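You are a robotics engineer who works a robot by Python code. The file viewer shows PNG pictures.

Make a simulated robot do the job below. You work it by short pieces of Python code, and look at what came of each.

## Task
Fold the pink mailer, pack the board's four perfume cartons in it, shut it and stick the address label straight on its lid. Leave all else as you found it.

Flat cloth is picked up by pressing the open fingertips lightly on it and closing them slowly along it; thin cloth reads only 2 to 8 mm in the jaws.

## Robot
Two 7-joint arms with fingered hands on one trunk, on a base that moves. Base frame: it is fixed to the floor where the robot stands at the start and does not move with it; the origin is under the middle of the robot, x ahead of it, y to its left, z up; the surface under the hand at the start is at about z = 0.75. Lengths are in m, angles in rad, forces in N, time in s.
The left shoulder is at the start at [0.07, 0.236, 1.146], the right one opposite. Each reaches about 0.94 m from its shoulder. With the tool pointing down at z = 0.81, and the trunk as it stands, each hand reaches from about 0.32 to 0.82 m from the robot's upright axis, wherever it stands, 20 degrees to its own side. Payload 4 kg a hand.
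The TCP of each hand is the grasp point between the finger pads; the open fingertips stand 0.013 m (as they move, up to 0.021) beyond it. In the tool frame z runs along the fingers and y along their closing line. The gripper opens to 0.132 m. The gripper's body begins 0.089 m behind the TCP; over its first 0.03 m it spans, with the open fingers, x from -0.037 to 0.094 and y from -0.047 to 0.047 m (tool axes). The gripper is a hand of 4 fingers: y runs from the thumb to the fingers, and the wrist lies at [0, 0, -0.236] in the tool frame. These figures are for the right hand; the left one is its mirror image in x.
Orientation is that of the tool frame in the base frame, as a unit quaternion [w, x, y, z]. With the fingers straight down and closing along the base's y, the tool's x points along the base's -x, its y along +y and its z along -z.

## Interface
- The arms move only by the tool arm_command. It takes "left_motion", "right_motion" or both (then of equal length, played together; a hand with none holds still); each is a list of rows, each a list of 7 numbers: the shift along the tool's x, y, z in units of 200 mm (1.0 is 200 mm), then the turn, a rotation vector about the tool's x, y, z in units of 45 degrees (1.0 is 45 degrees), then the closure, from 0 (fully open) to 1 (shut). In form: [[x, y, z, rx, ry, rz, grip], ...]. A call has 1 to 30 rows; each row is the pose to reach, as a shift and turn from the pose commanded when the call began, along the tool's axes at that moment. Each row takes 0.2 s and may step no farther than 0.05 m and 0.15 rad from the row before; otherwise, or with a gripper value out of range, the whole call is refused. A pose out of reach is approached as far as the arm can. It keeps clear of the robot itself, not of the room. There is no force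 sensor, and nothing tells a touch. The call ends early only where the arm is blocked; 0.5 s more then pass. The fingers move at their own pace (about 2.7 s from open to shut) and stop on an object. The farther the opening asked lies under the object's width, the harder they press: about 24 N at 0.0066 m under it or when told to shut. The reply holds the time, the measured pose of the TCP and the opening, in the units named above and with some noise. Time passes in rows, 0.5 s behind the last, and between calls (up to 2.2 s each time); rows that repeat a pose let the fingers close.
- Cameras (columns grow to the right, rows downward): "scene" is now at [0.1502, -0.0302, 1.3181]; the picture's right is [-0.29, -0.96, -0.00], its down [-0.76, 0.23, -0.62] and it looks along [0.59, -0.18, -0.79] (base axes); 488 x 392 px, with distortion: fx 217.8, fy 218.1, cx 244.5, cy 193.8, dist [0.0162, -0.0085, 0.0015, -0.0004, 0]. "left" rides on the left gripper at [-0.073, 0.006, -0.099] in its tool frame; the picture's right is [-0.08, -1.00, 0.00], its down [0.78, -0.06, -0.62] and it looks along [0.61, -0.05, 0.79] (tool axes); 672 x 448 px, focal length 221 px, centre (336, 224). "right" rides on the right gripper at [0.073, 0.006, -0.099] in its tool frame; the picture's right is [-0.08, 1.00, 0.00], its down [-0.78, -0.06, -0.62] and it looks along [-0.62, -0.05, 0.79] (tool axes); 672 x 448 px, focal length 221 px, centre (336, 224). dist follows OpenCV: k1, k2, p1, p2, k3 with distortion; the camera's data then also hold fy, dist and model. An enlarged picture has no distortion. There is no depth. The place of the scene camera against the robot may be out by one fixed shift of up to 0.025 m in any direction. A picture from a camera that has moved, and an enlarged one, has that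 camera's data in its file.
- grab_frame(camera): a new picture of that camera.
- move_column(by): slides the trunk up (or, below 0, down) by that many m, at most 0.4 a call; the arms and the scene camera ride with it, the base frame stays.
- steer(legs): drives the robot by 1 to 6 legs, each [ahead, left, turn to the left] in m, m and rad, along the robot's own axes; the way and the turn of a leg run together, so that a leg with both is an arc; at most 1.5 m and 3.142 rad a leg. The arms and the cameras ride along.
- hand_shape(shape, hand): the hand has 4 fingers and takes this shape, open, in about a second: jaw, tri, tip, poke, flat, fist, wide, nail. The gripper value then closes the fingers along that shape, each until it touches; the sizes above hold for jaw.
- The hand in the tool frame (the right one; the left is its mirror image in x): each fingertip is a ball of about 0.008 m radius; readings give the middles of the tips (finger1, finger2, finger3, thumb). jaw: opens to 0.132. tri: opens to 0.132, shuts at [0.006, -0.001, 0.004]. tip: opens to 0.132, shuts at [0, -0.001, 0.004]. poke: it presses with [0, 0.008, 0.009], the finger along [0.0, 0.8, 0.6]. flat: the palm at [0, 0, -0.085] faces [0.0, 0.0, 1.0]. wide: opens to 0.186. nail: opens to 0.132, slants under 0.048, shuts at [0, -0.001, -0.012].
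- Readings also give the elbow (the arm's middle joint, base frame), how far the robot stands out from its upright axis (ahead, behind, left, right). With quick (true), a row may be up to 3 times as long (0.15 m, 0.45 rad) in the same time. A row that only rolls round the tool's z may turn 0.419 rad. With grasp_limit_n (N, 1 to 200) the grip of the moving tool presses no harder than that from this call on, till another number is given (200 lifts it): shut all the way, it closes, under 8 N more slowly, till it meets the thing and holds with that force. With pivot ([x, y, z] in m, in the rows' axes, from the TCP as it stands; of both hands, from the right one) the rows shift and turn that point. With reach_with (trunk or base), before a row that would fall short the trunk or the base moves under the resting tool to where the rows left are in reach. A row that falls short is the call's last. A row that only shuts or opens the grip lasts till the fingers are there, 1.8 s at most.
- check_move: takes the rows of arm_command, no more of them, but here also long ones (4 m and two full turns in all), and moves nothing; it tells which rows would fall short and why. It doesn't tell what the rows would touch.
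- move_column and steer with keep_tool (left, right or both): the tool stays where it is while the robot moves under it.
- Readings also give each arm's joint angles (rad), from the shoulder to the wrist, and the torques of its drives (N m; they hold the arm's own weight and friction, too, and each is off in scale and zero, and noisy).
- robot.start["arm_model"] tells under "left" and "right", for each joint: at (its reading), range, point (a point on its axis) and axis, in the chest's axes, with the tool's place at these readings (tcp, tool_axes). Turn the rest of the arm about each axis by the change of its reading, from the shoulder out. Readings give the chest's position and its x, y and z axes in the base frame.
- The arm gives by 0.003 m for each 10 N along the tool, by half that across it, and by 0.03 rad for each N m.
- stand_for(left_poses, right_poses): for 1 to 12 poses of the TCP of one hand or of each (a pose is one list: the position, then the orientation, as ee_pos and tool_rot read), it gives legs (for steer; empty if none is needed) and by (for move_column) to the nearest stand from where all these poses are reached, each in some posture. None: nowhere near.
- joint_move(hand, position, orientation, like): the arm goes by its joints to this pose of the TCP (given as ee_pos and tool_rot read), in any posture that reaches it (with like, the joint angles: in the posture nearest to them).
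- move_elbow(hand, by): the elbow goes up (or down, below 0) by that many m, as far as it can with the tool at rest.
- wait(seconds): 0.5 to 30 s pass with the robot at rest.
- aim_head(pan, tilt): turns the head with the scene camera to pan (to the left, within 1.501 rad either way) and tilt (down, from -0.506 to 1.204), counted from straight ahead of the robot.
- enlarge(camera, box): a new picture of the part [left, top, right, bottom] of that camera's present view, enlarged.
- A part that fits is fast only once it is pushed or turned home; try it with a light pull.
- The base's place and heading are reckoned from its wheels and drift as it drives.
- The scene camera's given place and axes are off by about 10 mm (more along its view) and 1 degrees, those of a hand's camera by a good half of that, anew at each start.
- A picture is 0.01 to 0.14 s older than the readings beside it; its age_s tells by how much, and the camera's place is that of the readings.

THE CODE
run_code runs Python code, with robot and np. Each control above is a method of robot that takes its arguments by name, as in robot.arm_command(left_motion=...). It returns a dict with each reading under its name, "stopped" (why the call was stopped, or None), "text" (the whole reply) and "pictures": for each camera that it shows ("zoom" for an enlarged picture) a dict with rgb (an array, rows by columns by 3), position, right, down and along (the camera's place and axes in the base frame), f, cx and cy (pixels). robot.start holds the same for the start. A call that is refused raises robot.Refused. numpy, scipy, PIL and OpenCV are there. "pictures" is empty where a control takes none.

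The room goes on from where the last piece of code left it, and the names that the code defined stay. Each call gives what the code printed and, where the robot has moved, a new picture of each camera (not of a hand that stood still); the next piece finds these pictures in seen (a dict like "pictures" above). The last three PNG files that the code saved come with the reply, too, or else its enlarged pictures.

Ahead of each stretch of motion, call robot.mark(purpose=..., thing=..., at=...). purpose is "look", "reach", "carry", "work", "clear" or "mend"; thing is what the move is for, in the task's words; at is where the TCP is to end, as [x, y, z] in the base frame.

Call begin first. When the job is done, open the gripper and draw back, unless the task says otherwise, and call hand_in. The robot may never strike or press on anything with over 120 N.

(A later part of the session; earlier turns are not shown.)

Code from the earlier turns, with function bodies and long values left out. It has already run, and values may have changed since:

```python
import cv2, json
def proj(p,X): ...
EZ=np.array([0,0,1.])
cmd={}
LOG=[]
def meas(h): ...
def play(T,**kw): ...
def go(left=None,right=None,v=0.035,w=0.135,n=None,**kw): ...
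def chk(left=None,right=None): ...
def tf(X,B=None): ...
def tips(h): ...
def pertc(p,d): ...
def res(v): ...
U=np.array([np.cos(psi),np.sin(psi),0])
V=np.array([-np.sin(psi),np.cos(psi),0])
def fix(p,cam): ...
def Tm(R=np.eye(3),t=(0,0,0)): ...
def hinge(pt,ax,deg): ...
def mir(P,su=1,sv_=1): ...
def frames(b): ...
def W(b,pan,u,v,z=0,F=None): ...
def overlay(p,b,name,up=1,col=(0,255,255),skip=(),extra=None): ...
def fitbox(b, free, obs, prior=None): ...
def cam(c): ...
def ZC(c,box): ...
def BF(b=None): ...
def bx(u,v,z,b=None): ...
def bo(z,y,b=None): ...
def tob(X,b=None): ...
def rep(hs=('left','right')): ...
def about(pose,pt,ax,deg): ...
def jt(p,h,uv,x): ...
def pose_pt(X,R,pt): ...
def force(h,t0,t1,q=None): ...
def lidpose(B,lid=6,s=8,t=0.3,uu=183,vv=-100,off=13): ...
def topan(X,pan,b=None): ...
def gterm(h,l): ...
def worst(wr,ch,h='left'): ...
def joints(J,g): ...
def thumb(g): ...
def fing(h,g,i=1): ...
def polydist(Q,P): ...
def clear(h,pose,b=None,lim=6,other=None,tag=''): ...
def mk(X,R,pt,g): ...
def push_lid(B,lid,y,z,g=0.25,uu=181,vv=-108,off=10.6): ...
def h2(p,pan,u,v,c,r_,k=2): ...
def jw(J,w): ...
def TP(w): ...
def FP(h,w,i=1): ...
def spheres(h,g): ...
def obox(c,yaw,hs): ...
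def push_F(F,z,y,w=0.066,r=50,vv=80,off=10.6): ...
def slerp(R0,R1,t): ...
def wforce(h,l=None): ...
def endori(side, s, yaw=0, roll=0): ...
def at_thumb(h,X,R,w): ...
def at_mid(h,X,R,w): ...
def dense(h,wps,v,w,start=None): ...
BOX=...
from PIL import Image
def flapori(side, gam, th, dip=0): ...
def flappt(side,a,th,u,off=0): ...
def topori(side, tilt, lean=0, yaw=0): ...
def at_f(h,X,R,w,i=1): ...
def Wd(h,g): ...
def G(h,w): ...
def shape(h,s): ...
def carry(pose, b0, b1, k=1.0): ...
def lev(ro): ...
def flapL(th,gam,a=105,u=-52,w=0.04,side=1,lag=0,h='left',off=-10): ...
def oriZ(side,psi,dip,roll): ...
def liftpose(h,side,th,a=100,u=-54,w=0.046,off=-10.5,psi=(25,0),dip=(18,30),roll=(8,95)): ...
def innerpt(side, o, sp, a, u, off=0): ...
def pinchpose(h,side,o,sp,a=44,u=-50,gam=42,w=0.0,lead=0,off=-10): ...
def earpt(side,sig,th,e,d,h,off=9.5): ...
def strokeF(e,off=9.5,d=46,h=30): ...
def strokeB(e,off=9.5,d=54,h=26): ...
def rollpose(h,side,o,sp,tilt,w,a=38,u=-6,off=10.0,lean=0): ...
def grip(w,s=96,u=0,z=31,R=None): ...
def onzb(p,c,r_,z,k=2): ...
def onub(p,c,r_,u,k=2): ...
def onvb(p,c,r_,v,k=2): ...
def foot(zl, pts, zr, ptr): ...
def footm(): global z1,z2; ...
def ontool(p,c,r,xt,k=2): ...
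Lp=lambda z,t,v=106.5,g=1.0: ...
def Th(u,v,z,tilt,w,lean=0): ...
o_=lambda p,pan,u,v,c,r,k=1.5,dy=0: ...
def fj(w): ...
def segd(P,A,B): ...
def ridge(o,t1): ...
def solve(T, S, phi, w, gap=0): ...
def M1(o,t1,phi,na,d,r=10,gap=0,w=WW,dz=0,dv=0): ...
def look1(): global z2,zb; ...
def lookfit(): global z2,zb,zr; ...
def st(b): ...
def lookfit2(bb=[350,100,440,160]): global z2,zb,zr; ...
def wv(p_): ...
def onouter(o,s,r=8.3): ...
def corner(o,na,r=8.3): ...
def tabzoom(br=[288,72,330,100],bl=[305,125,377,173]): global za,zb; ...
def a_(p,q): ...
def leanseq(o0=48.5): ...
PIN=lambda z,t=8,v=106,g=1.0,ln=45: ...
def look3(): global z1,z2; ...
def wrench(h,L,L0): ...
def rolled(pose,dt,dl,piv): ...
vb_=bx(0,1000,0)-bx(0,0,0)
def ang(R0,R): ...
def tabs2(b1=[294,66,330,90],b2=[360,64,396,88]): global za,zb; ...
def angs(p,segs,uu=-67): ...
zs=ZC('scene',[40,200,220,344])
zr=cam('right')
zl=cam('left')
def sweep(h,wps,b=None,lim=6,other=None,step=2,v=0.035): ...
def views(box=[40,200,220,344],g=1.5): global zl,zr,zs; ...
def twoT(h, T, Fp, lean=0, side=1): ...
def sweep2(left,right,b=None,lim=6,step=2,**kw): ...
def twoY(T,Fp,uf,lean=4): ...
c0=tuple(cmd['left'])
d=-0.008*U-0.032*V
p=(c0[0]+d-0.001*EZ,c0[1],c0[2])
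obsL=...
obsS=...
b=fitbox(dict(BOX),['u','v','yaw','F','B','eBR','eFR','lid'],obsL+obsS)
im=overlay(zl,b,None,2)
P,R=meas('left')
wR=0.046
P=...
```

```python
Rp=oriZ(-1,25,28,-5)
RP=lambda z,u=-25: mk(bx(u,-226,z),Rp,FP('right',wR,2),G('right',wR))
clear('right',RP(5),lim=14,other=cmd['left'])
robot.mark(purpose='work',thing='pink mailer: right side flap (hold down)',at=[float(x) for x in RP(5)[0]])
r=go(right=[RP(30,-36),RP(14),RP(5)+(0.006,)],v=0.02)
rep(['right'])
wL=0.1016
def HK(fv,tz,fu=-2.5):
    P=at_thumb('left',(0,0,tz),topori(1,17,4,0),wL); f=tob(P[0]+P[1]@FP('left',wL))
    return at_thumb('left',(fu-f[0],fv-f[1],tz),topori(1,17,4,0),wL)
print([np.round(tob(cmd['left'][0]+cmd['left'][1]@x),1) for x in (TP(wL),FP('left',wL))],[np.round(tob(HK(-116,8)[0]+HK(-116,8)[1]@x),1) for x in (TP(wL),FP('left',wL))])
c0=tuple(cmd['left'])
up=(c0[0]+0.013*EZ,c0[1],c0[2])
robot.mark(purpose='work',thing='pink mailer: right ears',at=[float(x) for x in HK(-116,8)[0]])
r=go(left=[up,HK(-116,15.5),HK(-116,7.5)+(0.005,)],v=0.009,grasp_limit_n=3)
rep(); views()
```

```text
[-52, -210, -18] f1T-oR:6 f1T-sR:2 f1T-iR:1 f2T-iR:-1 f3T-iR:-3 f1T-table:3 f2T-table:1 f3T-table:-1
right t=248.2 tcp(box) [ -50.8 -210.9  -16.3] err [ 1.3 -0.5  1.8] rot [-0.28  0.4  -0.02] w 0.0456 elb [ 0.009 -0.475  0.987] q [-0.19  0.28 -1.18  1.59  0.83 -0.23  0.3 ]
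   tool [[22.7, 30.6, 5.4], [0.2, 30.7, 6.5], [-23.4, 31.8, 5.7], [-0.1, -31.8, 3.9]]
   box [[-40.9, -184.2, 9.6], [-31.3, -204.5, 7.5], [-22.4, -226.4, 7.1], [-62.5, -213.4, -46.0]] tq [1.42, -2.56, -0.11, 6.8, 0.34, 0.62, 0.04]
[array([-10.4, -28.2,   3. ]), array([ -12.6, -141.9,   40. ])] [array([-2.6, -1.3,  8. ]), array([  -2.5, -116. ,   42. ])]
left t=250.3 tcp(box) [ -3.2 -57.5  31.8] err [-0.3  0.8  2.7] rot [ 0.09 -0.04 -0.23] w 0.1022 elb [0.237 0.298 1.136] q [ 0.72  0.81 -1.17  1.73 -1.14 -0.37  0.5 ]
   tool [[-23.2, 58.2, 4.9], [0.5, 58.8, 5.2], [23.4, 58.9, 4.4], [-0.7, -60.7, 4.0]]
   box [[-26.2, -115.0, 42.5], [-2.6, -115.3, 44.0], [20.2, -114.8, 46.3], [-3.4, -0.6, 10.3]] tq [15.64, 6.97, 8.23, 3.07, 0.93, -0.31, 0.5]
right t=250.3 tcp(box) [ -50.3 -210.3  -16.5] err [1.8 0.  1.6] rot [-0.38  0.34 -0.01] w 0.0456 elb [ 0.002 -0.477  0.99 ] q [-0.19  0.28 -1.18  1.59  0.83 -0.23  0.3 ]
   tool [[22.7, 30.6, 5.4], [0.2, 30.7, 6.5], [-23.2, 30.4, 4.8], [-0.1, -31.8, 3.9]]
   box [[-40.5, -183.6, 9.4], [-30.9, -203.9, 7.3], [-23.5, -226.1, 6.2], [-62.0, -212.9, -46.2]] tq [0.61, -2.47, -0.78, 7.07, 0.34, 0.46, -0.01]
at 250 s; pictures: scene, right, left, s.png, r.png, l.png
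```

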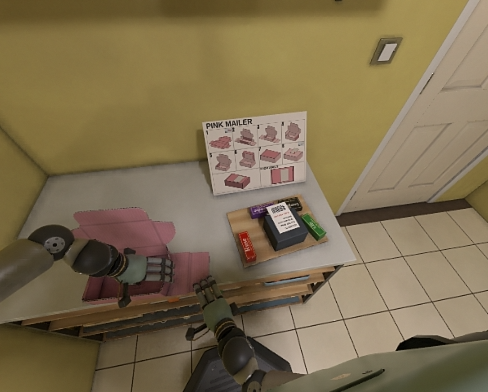

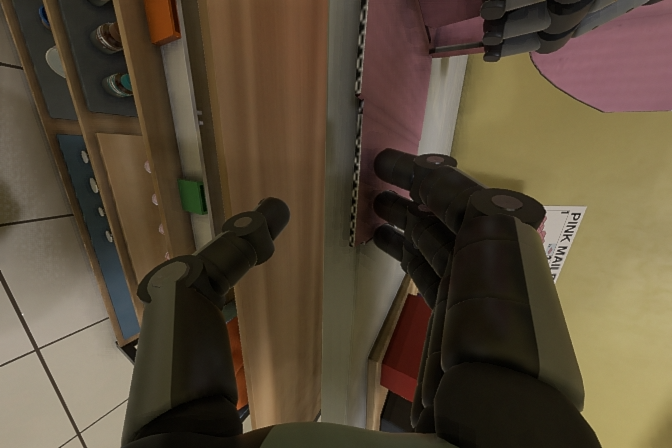

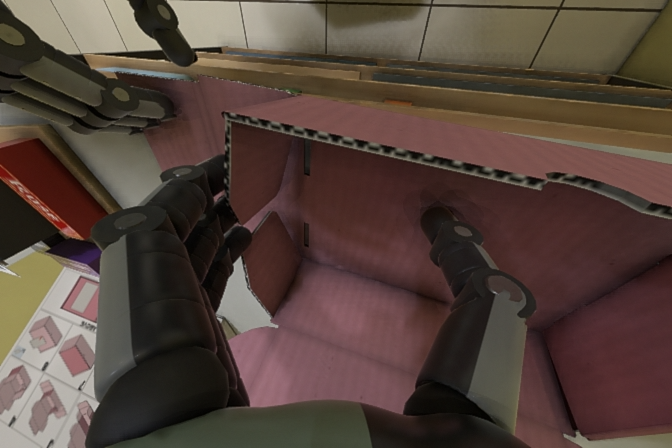

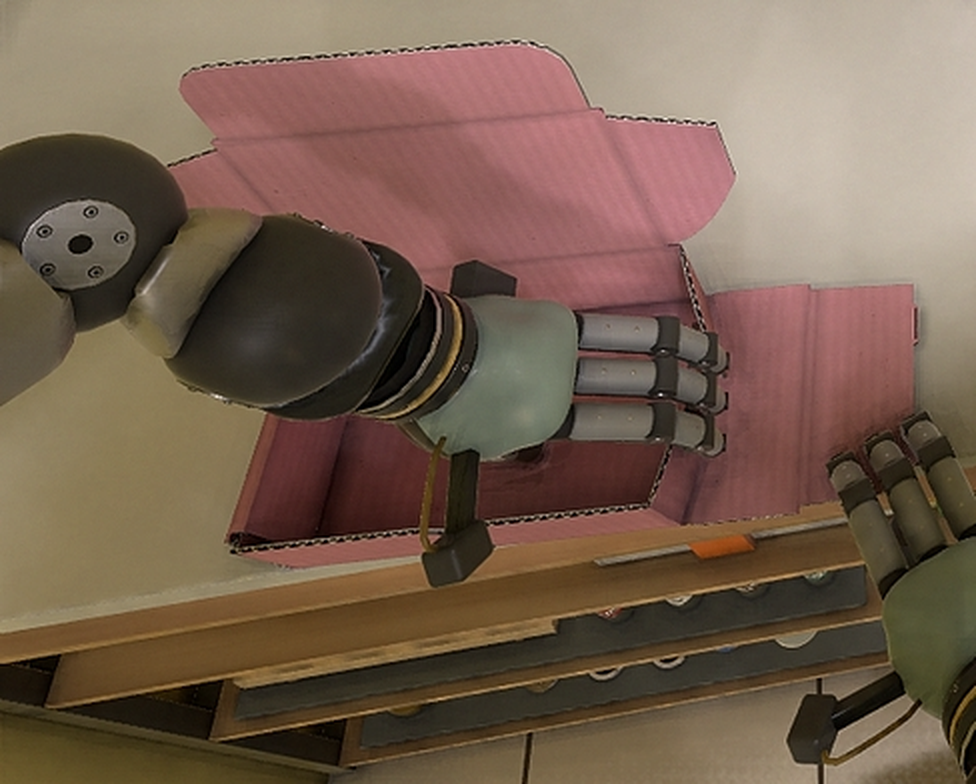

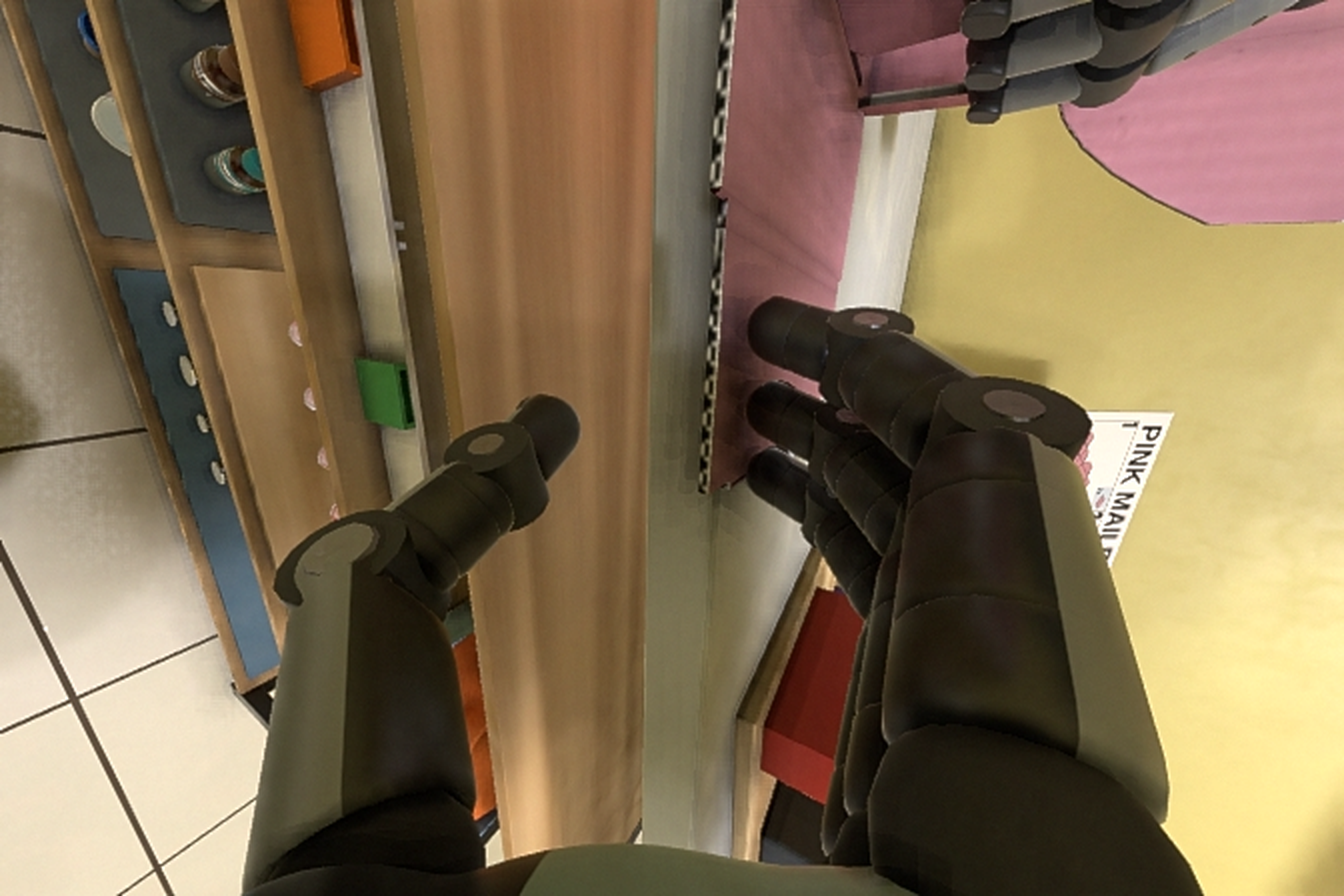

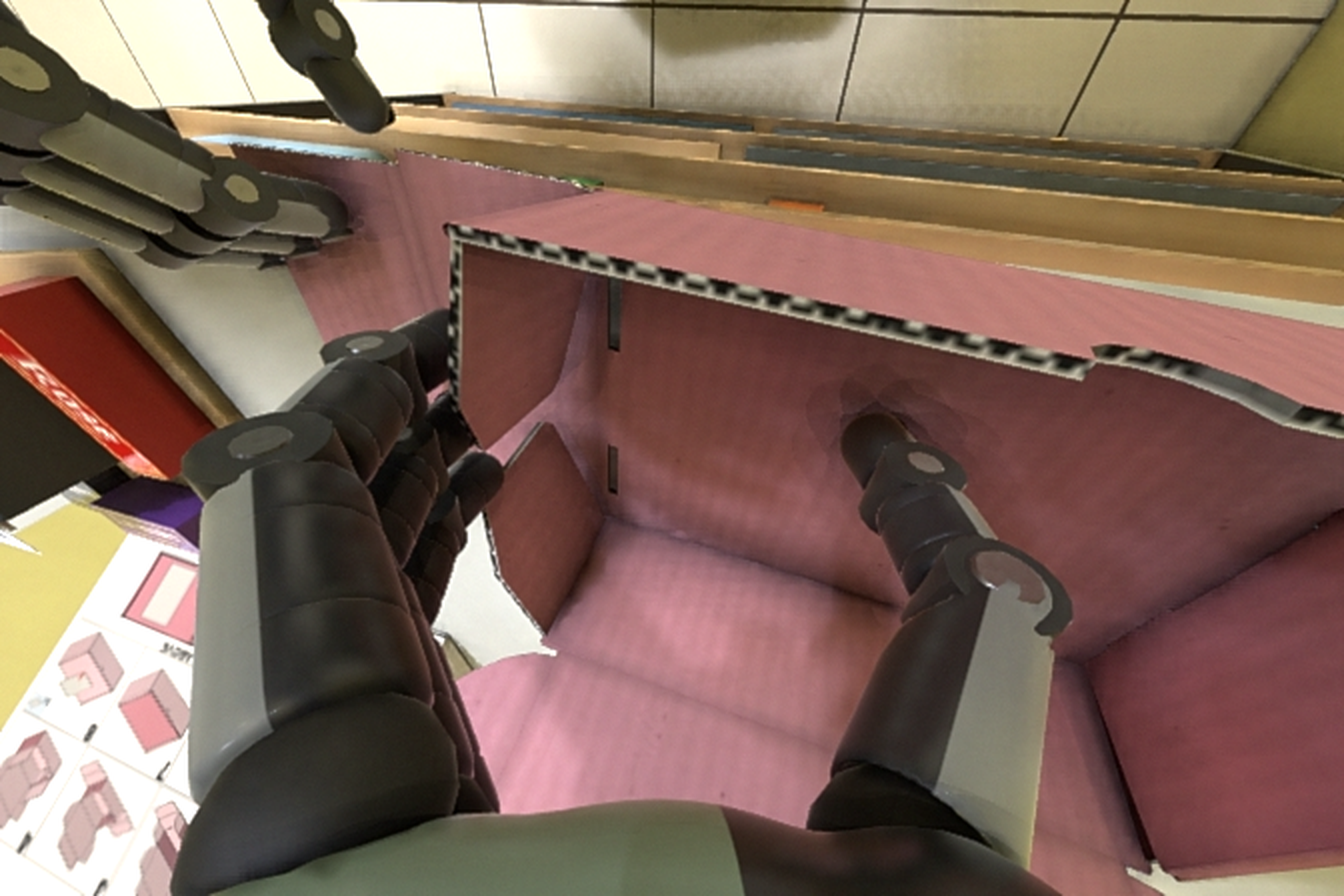

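```python
obsL=[o_(zl,'base',-22,-99.7,620,350,2),o_(zl,'base',22,-99.7,617,446,2),o_(zl,'base',51,-99.7,617,493,2),o_(zl,'oR',-70.5,-172.2,396,149,2),o_(zl,'F',-132,-105.3,447,229,2),o_(zl,'F',-132,-11,1090,365,2),o_(zl,'B',131.5,-105.3,544,641,2),o_(zl,'B',131.5,105.3,1152,868,2),o_(zl,'eBR',114,-170,487,505,2),o_(zl,'eBR',127.6,-145,497,572,2),o_(zl,'eBR',76,-170,538,424,2),o_(zl,'eFR',-114,-170,479,449,2),o_(zl,'eFR',-127.6,-145,456,402,2)]
obsS=[o_(zs,'lid',266,-97.5,602,109,2),o_(zs,'F',-132,105.3,231,549,2),o_(zs,'F',-132,-105.3,651,506,2),o_(zs,'iR',63.3,-239.2,913,285,2),o_(zs,'oR',70.5,-172.2,809,284,2)]
obsR=[o_(zr,'iR',-63.3,-239.2,704,492,2),o_(zr,'oR',-70.5,-172.2,715,190,2)]
b=fitbox(dict(BOX,u=BOX['u']+12,v=BOX['v']+8,eFR=78,eBR=78),['u','v','yaw','F','B','eBR','eFR','lid'],obsL+obsS+obsR)
overlay(zl,b,'l.png',2); overlay(zr,b,'r.png',2)
print([np.round(tob(t,b),1) for t in tips('left')])
for sig,pan in((-1,'eFR'),(1,'eBR')):
    X=tob(W(b,pan,sig*72,-166),b); print(X,np.degrees(np.arctan2(X[2]-1,-X[1]-108)))
```

```text
{'u': -139.8, 'v': -32.2, 'yaw': -3.5, 'F': 83.9, 'B': 83.6, 'eBR': 71.0, 'eFR': 75.1, 'lid': -0.4} res [0.6 0.9 0.7 2.5 0.7 7.3 1.  2.  2.7 4.8 1.8 0.7 2.2 0.4 1.2 1.1 0.7 0.9
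 2.5 2.8]
[array([ -37.3, -128.7,   42.5]), array([ -13.7, -128.2,   44. ]), array([   9.1, -127. ,   46.3]), array([-18.3, -13.6,  10.3])]
[ -10.78735338 -120.13485968    8.43822015] 31.506756785037176
[  12.04027558 -124.30557212    8.60787027] 25.012863135134175
at 250 s; pictures: l.png, r.png
```

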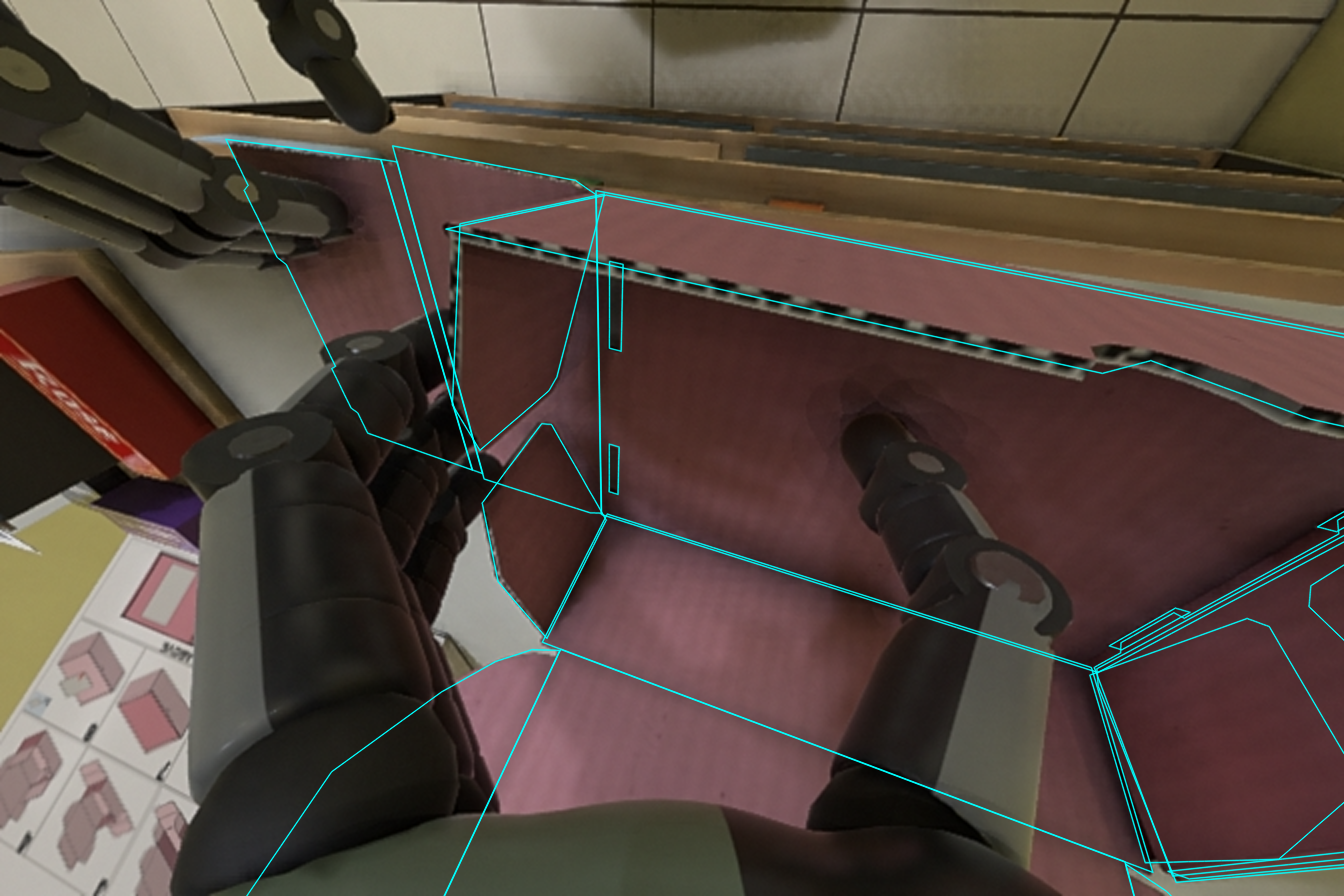

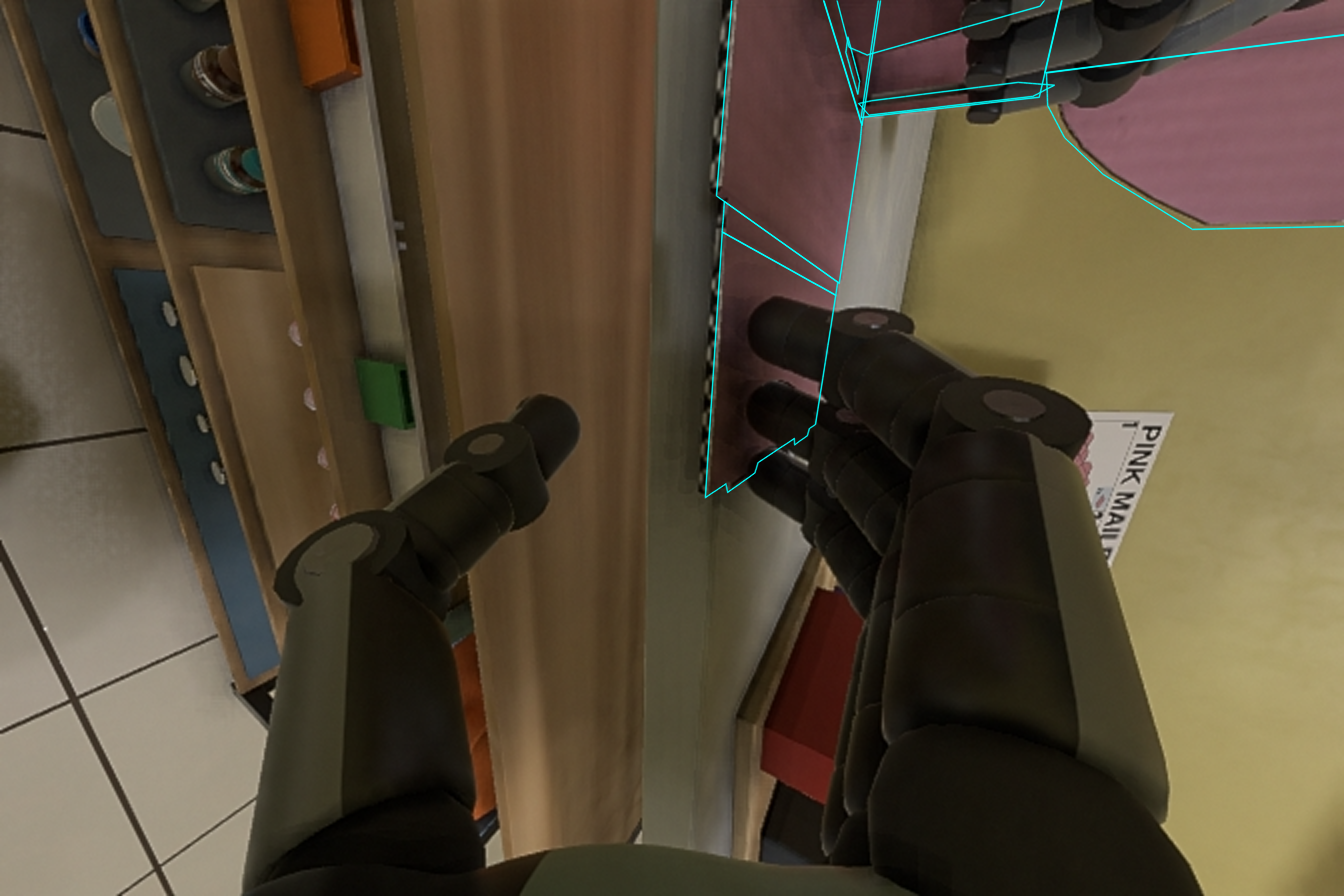

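```python
BOX.update(b)
c0=tuple(cmd['left']); d=-0.013*U-0.015*V
p=(c0[0]+d-0.001*EZ,c0[1],c0[2])
cR=tuple(cmd['right'])
robot.mark(purpose='mend',thing='pink mailer',at=[float(x) for x in p[0]])
r=go(left=[p],right=[(cR[0]+0.004*U+0.002*EZ,cR[1],cR[2])],v=0.006)
Lf=LOG[-1]
r=go(right=[(cR[0]+0.004*U-0.007*EZ,cR[1],cR[2])],n=2)
BOX['u']-=13; BOX['v']-=15
rep(); print(wrench('right',LOG[-1],Lf)); views(); overlay(zl,BOX,'l.png',2); overlay(zr,BOX,'r.png',2)
```

```text
left t=252.7 tcp(box) [-15.6 -68.6  31.7] err [0.4 2.7 3.6] rot [ 1.04 -0.29  0.08] w 0.1011 elb [0.238 0.292 1.133] q [ 0.71  0.8  -1.18  1.77 -1.14 -0.42  0.54]
   tool [[-23.2, 58.2, 4.9], [0.5, 58.8, 5.2], [23.4, 58.9, 4.4], [-1.3, -59.6, 3.2]]
   box [[-36.5, -127.1, 41.3], [-12.8, -126.4, 42.9], [9.9, -125.1, 45.3], [-18.6, -12.2, 12.2]] tq [12.95, 3.91, 6.01, 4.92, 0.38, 1.17, 0.36]
right t=252.7 tcp(box) [ -44.9 -209.6  -20.7] err [-0.9 -0.6  4.4] rot [-0.03 -0.39 -0.3 ] w 0.0483 elb [ 0.014 -0.472  0.984] q [-0.17  0.28 -1.19  1.55  0.84 -0.22  0.32]
   tool [[22.3, 32.1, 5.6], [0.3, 34.1, 4.6], [-23.4, 35.3, 5.7], [-0.1, -31.8, 3.9]]
   box [[-35.1, -182.9, 6.7], [-26.0, -203.0, 7.3], [-14.9, -224.0, 6.1], [-56.1, -212.3, -50.6]] tq [0.1, -1.41, -0.36, 3.5, -0.51, -1.09, 0.08]
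(array([-2.2, -4.3,  9.4]), array([ 0.28, -0.01,  0.61]), array([-2.3, -2.5,  9.3]), array([-0.14, -0.81,  0.04,  0.11,  0.1 , -0.15,  0.06]))
at 253 s; pictures: scene, right, left, s.png, l.png, r.png
```

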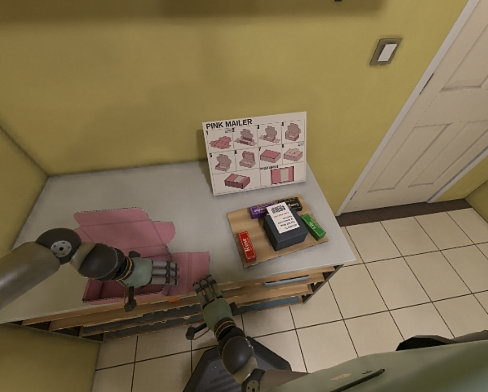

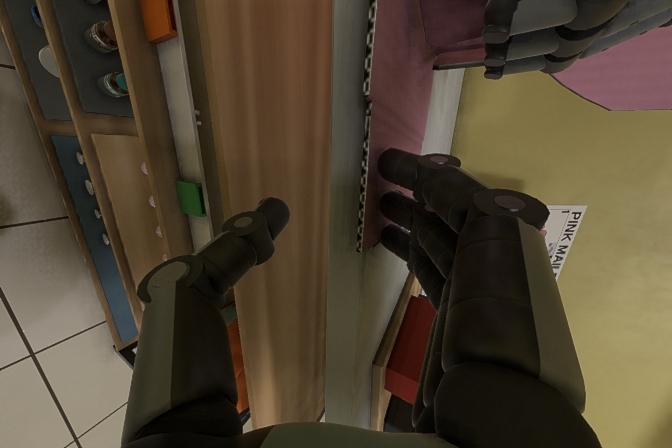

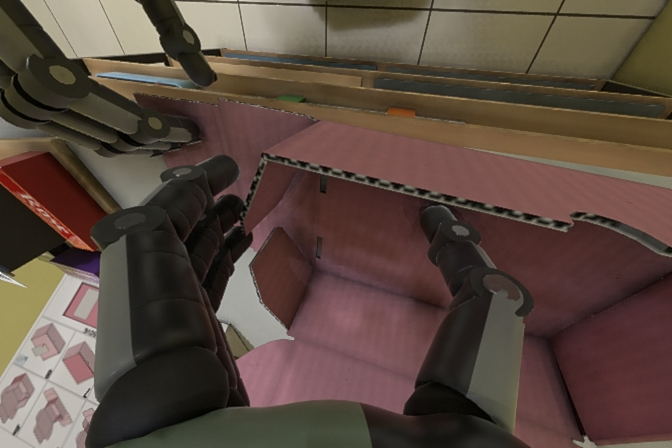

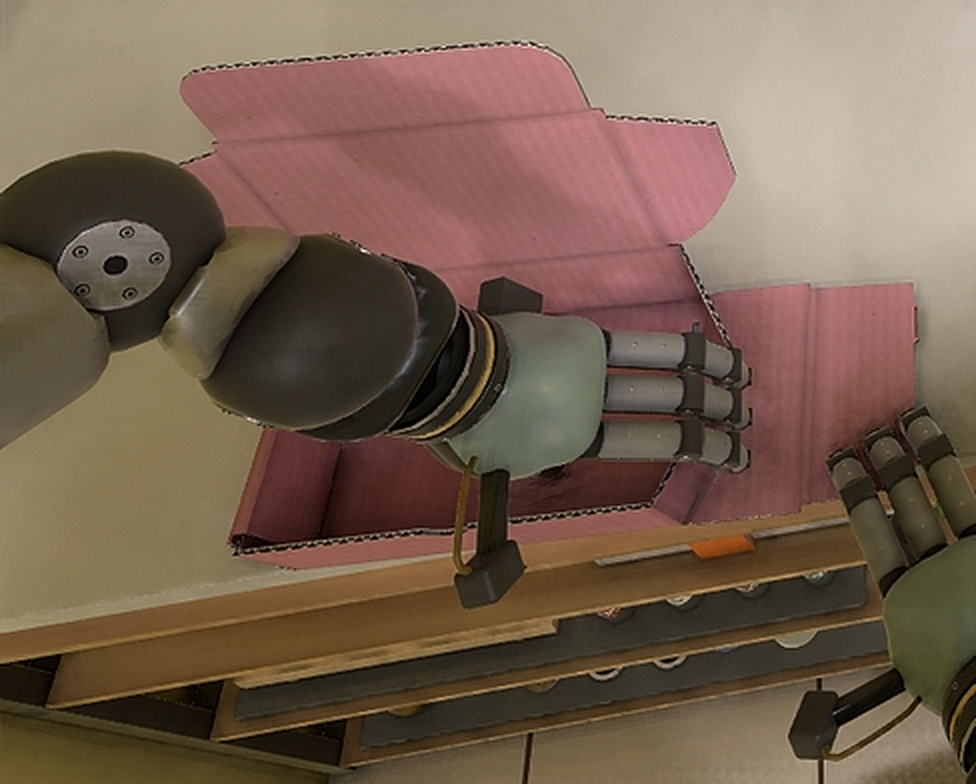

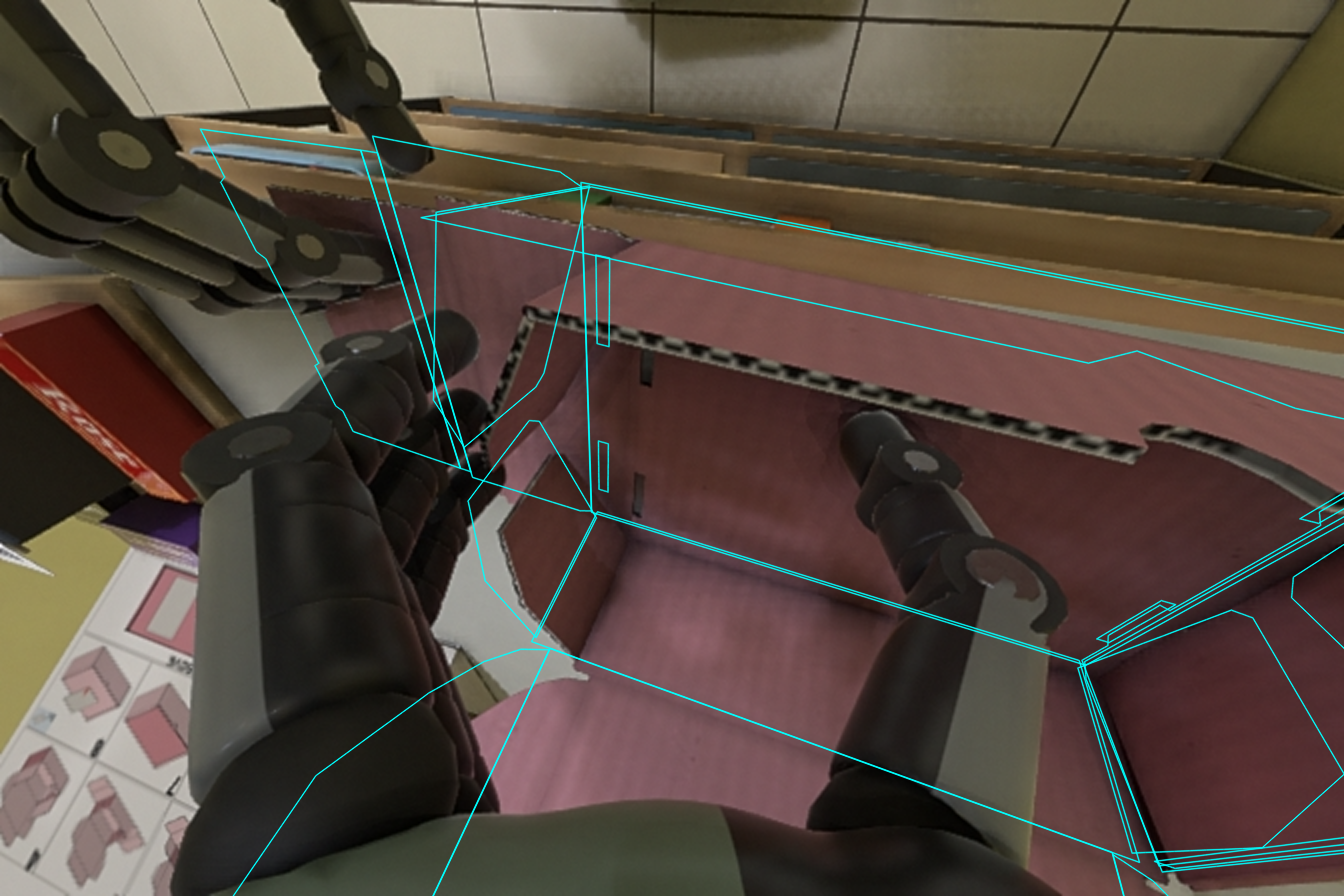

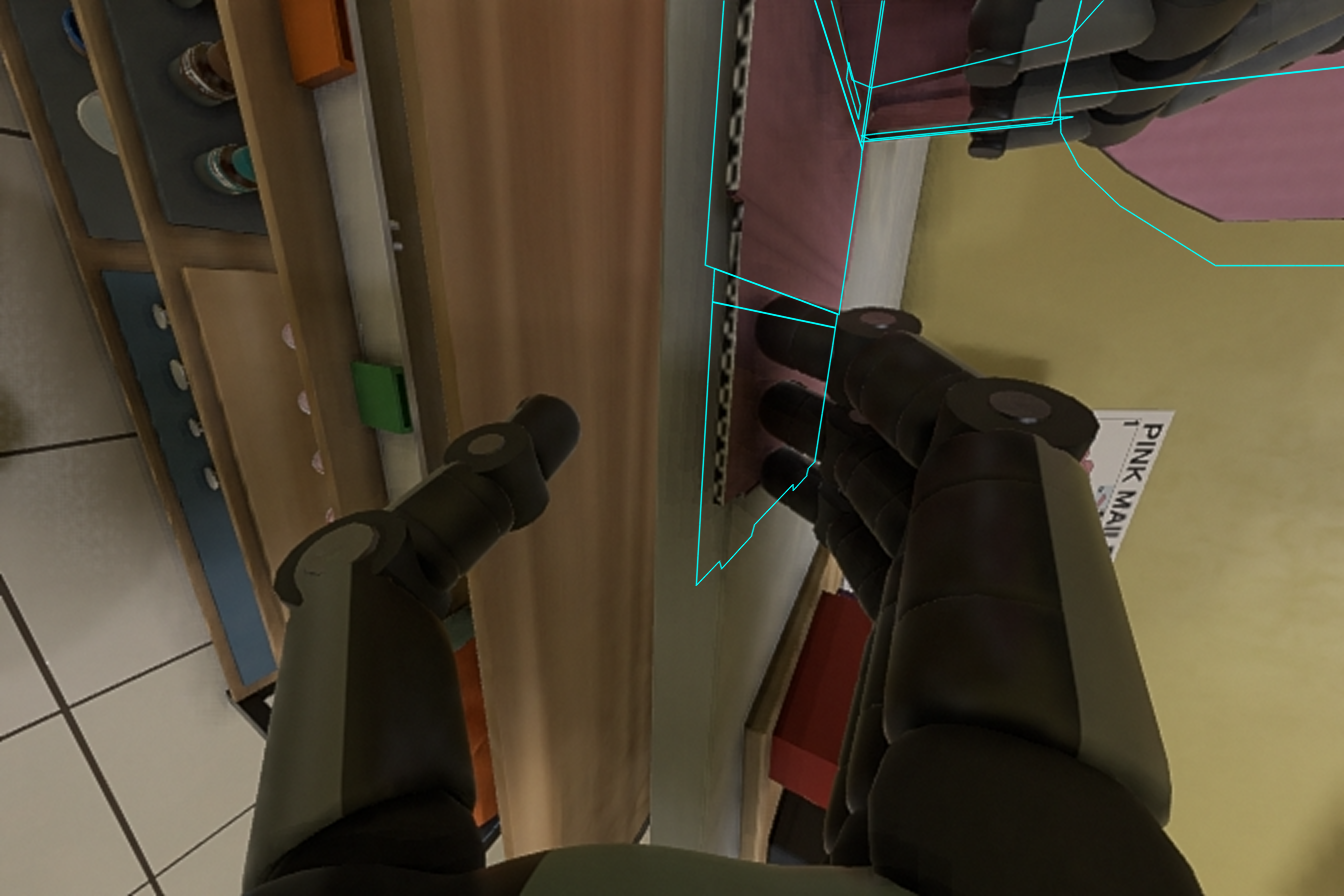

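```python
BOX['u']+=13; BOX['v']+=15
c0=tuple(cmd['left'])
up=(c0[0]+0.012*EZ-0.003*vb_,c0[1],c0[2])
A=[up,HK(-149,18,-12),HK(-146,18,-2.5),HK(-115,17),HK(-115,6)+(0.005,)]
for P in A: clear('left',P,dict(BOX,eFR=63,eBR=62),lim=5)
robot.mark(purpose='work',thing='pink mailer: right ears',at=[float(x) for x in A[-1][0]])
r=go(left=A,v=0.012)
rep(); views(); overlay(zl,dict(BOX,eFR=90,eBR=90),'l.png',2); overlay(zr,BOX,'r.png',2)
```

```text
[-28, -90, 40] 
 [-12, -91, 40] 
 [-3, -88, 40] f3T-eBR:2
 [-3, -57, 39] f1d-eFR:4
 [-3, -57, 28] thT-base:-3 f1d-eFR:3 thT-table:-1
left t=255.0 tcp(box) [ -5.3 -57.2  32.1] err [-2.4  0.3  4.5] rot [0.71 0.1  0.16] w 0.1011 elb [0.246 0.295 1.142] q [ 0.75  0.79 -1.17  1.66 -1.16 -0.34  0.44]
   tool [[-23.2, 58.2, 4.9], [0.5, 58.8, 5.2], [23.4, 58.9, 4.4], [0.5, -59.6, 3.4]]
   box [[-27.9, -114.9, 42.2], [-4.2, -115.1, 43.7], [18.6, -114.4, 45.9], [-4.7, -0.9, 12.1]] tq [15.63, 6.68, 7.4, 2.71, 0.42, -0.11, 0.25]
right t=255.0 tcp(box) [ -55.  -224.3  -19.3] err [1.1 0.3 5.8] rot [ 0.   -0.71 -0.26] w 0.0455 elb [ 0.012 -0.473  0.984] q [-0.17  0.28 -1.19  1.55  0.84 -0.22  0.32]
   tool [[23.2, 30.1, 4.2], [0.2, 31.0, 5.1], [-23.4, 32.1, 5.1], [-0.1, -31.8, 3.9]]
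   box [[-47.8, -197.6, 7.1], [-37.2, -218.1, 5.8], [-27.0, -239.4, 5.1], [-66.1, -227.0, -49.3]] tq [-2.74, -0.4, -1.42, 2.12, -0.73, -1.99, 0.13]
at 255 s; pictures: scene, left, s.png, l.png, r.png
```

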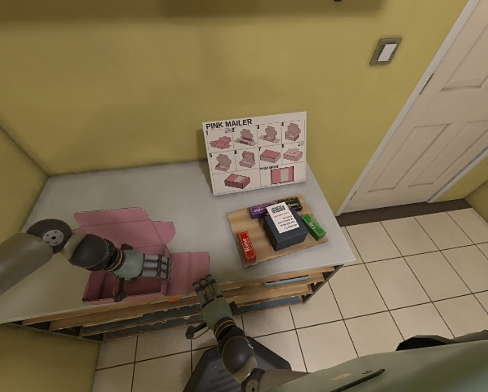

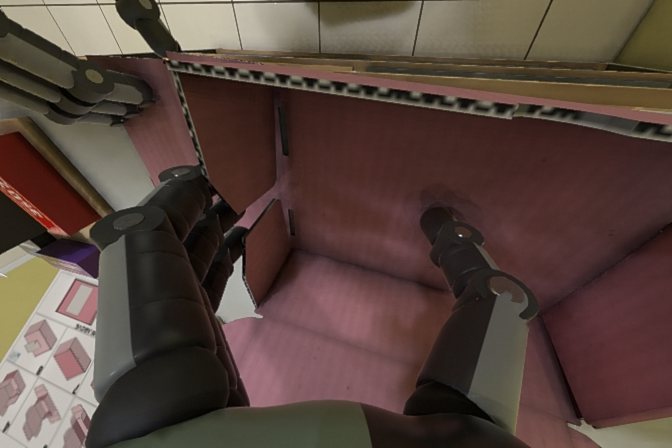

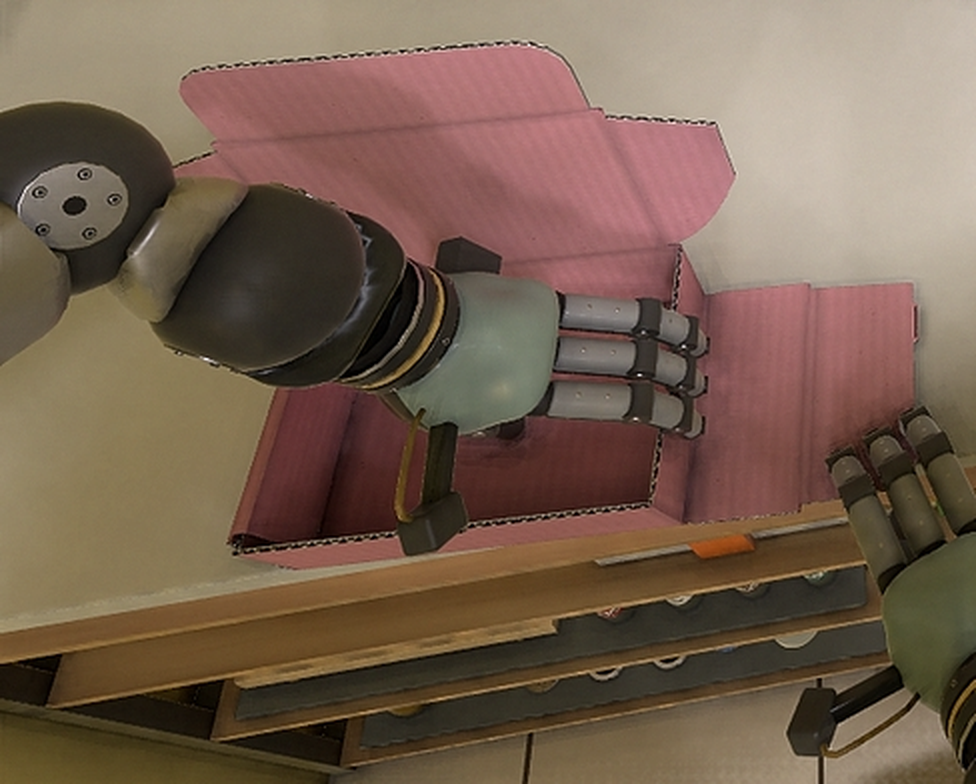

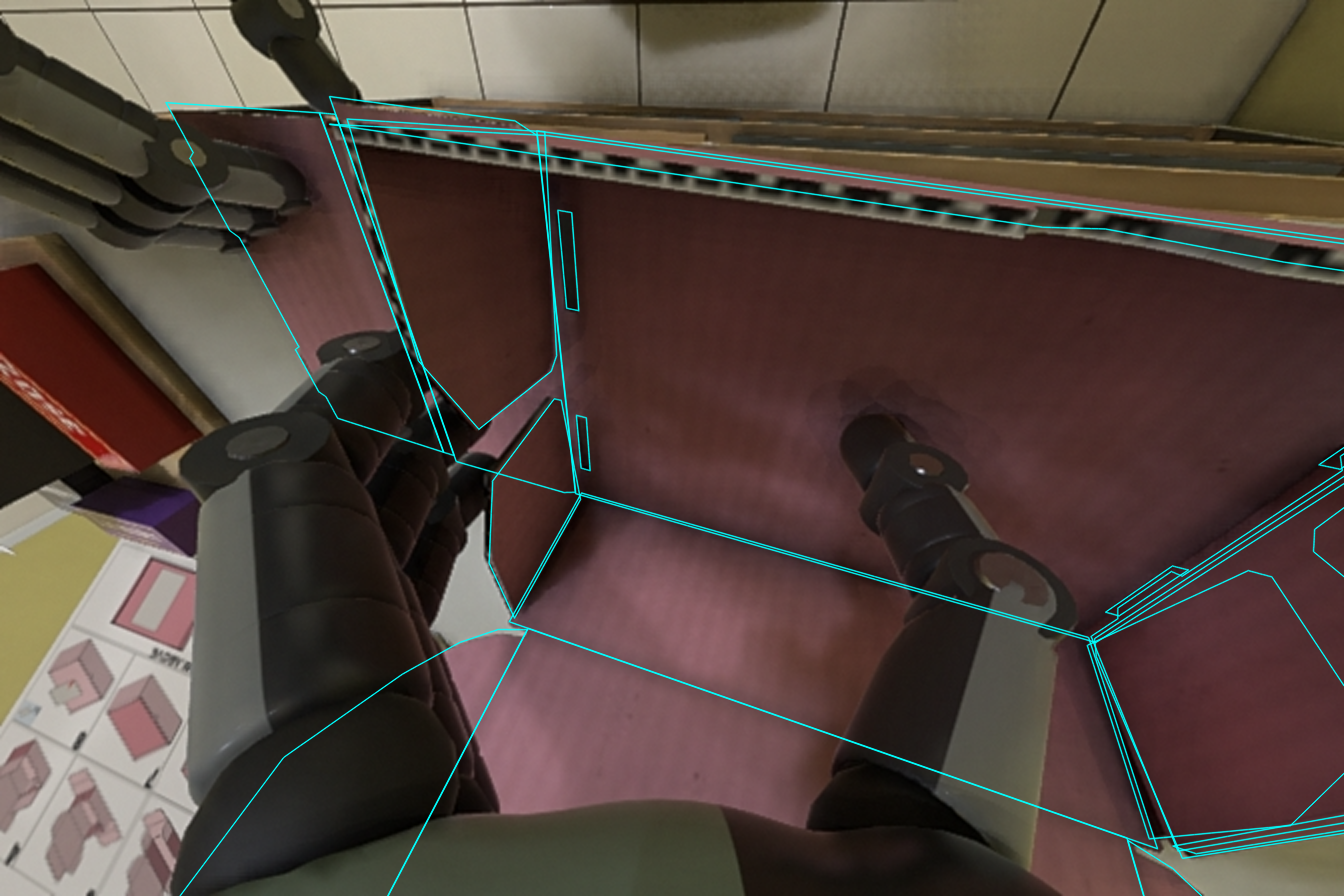

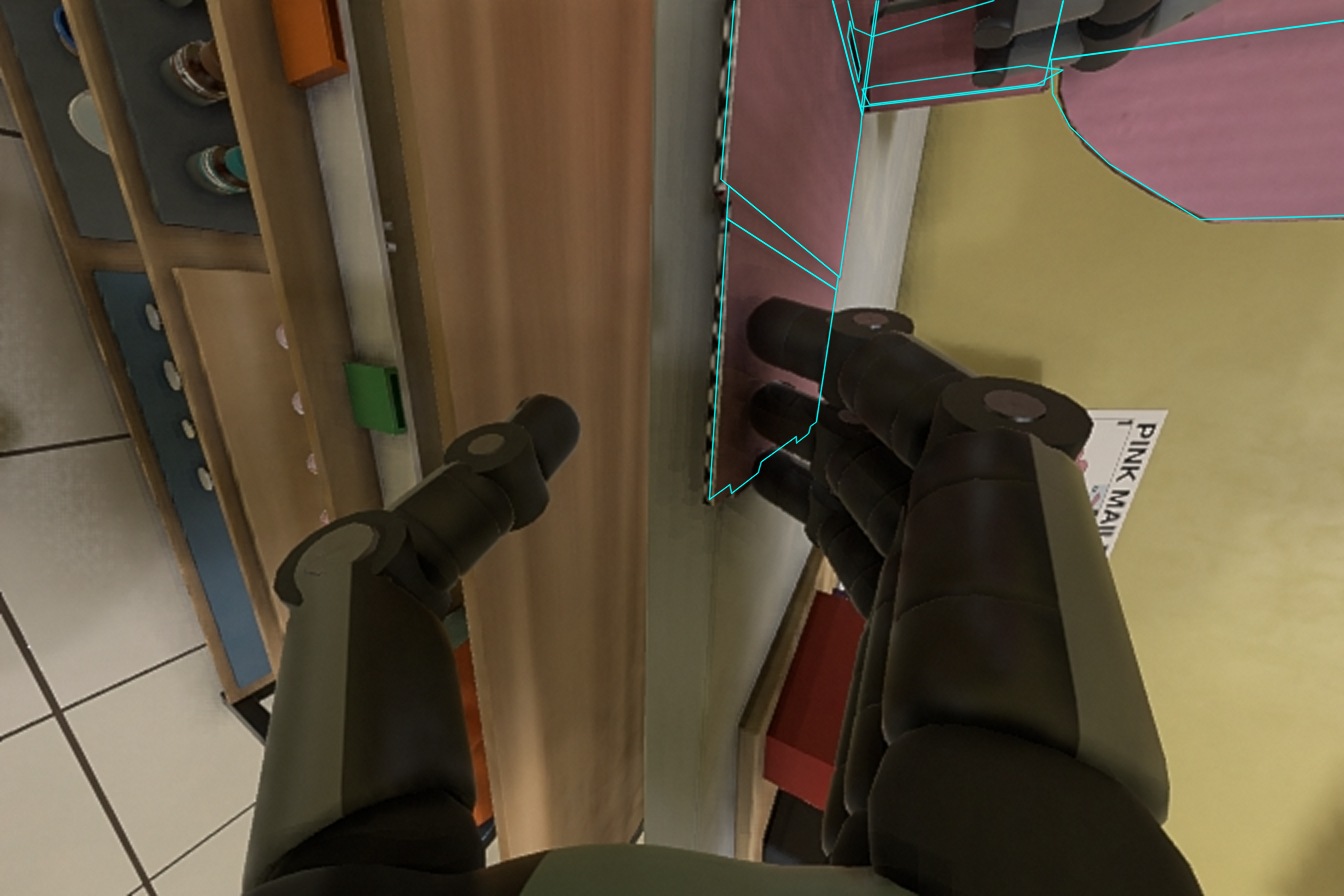

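```python
Rl=oriZ(-1,25,12,0)
def LF(th,u=-52,a=112,off=-9,R=None): return mk(bx(*flappt(-1,a,th,u,off)),Rl if R is None else R,TP(wR),G('right',wR))
A=[mk(bx(-65,-224,-28),oriZ(-1,25,19,-2),TP(wR),G('right',wR)),LF(0,-59.5,off=-15)+(0.012,),LF(4,-59)+(0.012,),LF(12,-55)+(0.015,),LF(22)+(0.02,),LF(35)+(0.024,),LF(48)+(0.024,),LF(60)+(0.02,)]
for P,th in zip(A,(0,0,4,12,22,35,48,60)): clear('right',P,dict(BOX,oR=th,eFR=90,eBR=90),lim=12,other=cmd['left'])
robot.mark(purpose='work',thing='pink mailer: right side flap',at=[float(x) for x in A[-1][0]])
r=go(right=A,v=0.02)
rep(); views()
```

```text
[-58, -222, 4] thT-table:8
 [-57, -219, 18] thT-iR:4 thT-table:2
 [-56, -219, 32] thT-iR:-2 thT-table:2
 [-52, -218, 48] thT-iR:-2 thT-table:9
 [-49, -214, 67] thT-iR:-2
 [-49, -204, 90] thT-iR:-1
 [-49, -188, 110] thT-iR:-1
 [-49, -171, 126] thT-iR:-1
left t=258.3 tcp(box) [ -3.4 -57.7  30.4] err [-0.5 -0.3  2.8] rot [0.95 0.13 0.29] w 0.1012 elb [0.249 0.293 1.139] q [ 0.75  0.79 -1.17  1.66 -1.16 -0.34  0.44]
   tool [[-23.2, 58.2, 4.9], [0.5, 58.8, 5.2], [23.4, 58.9, 4.4], [0.2, -60.9, 3.5]]
   box [[-25.8, -115.5, 40.3], [-2.2, -115.6, 41.7], [20.6, -114.9, 44.0], [-3.3, -0.1, 10.2]] tq [14.52, 6.94, 7.32, 2.95, 0.31, -0.04, 0.16]
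right t=258.3 tcp(box) [ -46.8 -172.2  127.3] err [ 2.5 -1.8  1.7] rot [-0.26  0.16  0.02] w 0.0448 elb [ 0.014 -0.445  0.981] q [-0.16  0.2  -1.28  1.76  1.03 -0.1  -0.01]
   tool [[23.4, 30.8, 5.4], [0.3, 31.1, 5.6], [-23.0, 31.1, 5.4], [-0.1, -31.8, 3.9]]
   box [[-46.0, -145.9, 156.2], [-36.0, -166.7, 156.5], [-26.3, -187.9, 156.6], [-49.3, -173.6, 95.4]] tq [1.34, -4.6, -0.98, 8.35, -0.23, 1.05, -0.04]
at 258 s; pictures: scene, right, s.png, r.png, l.png
```

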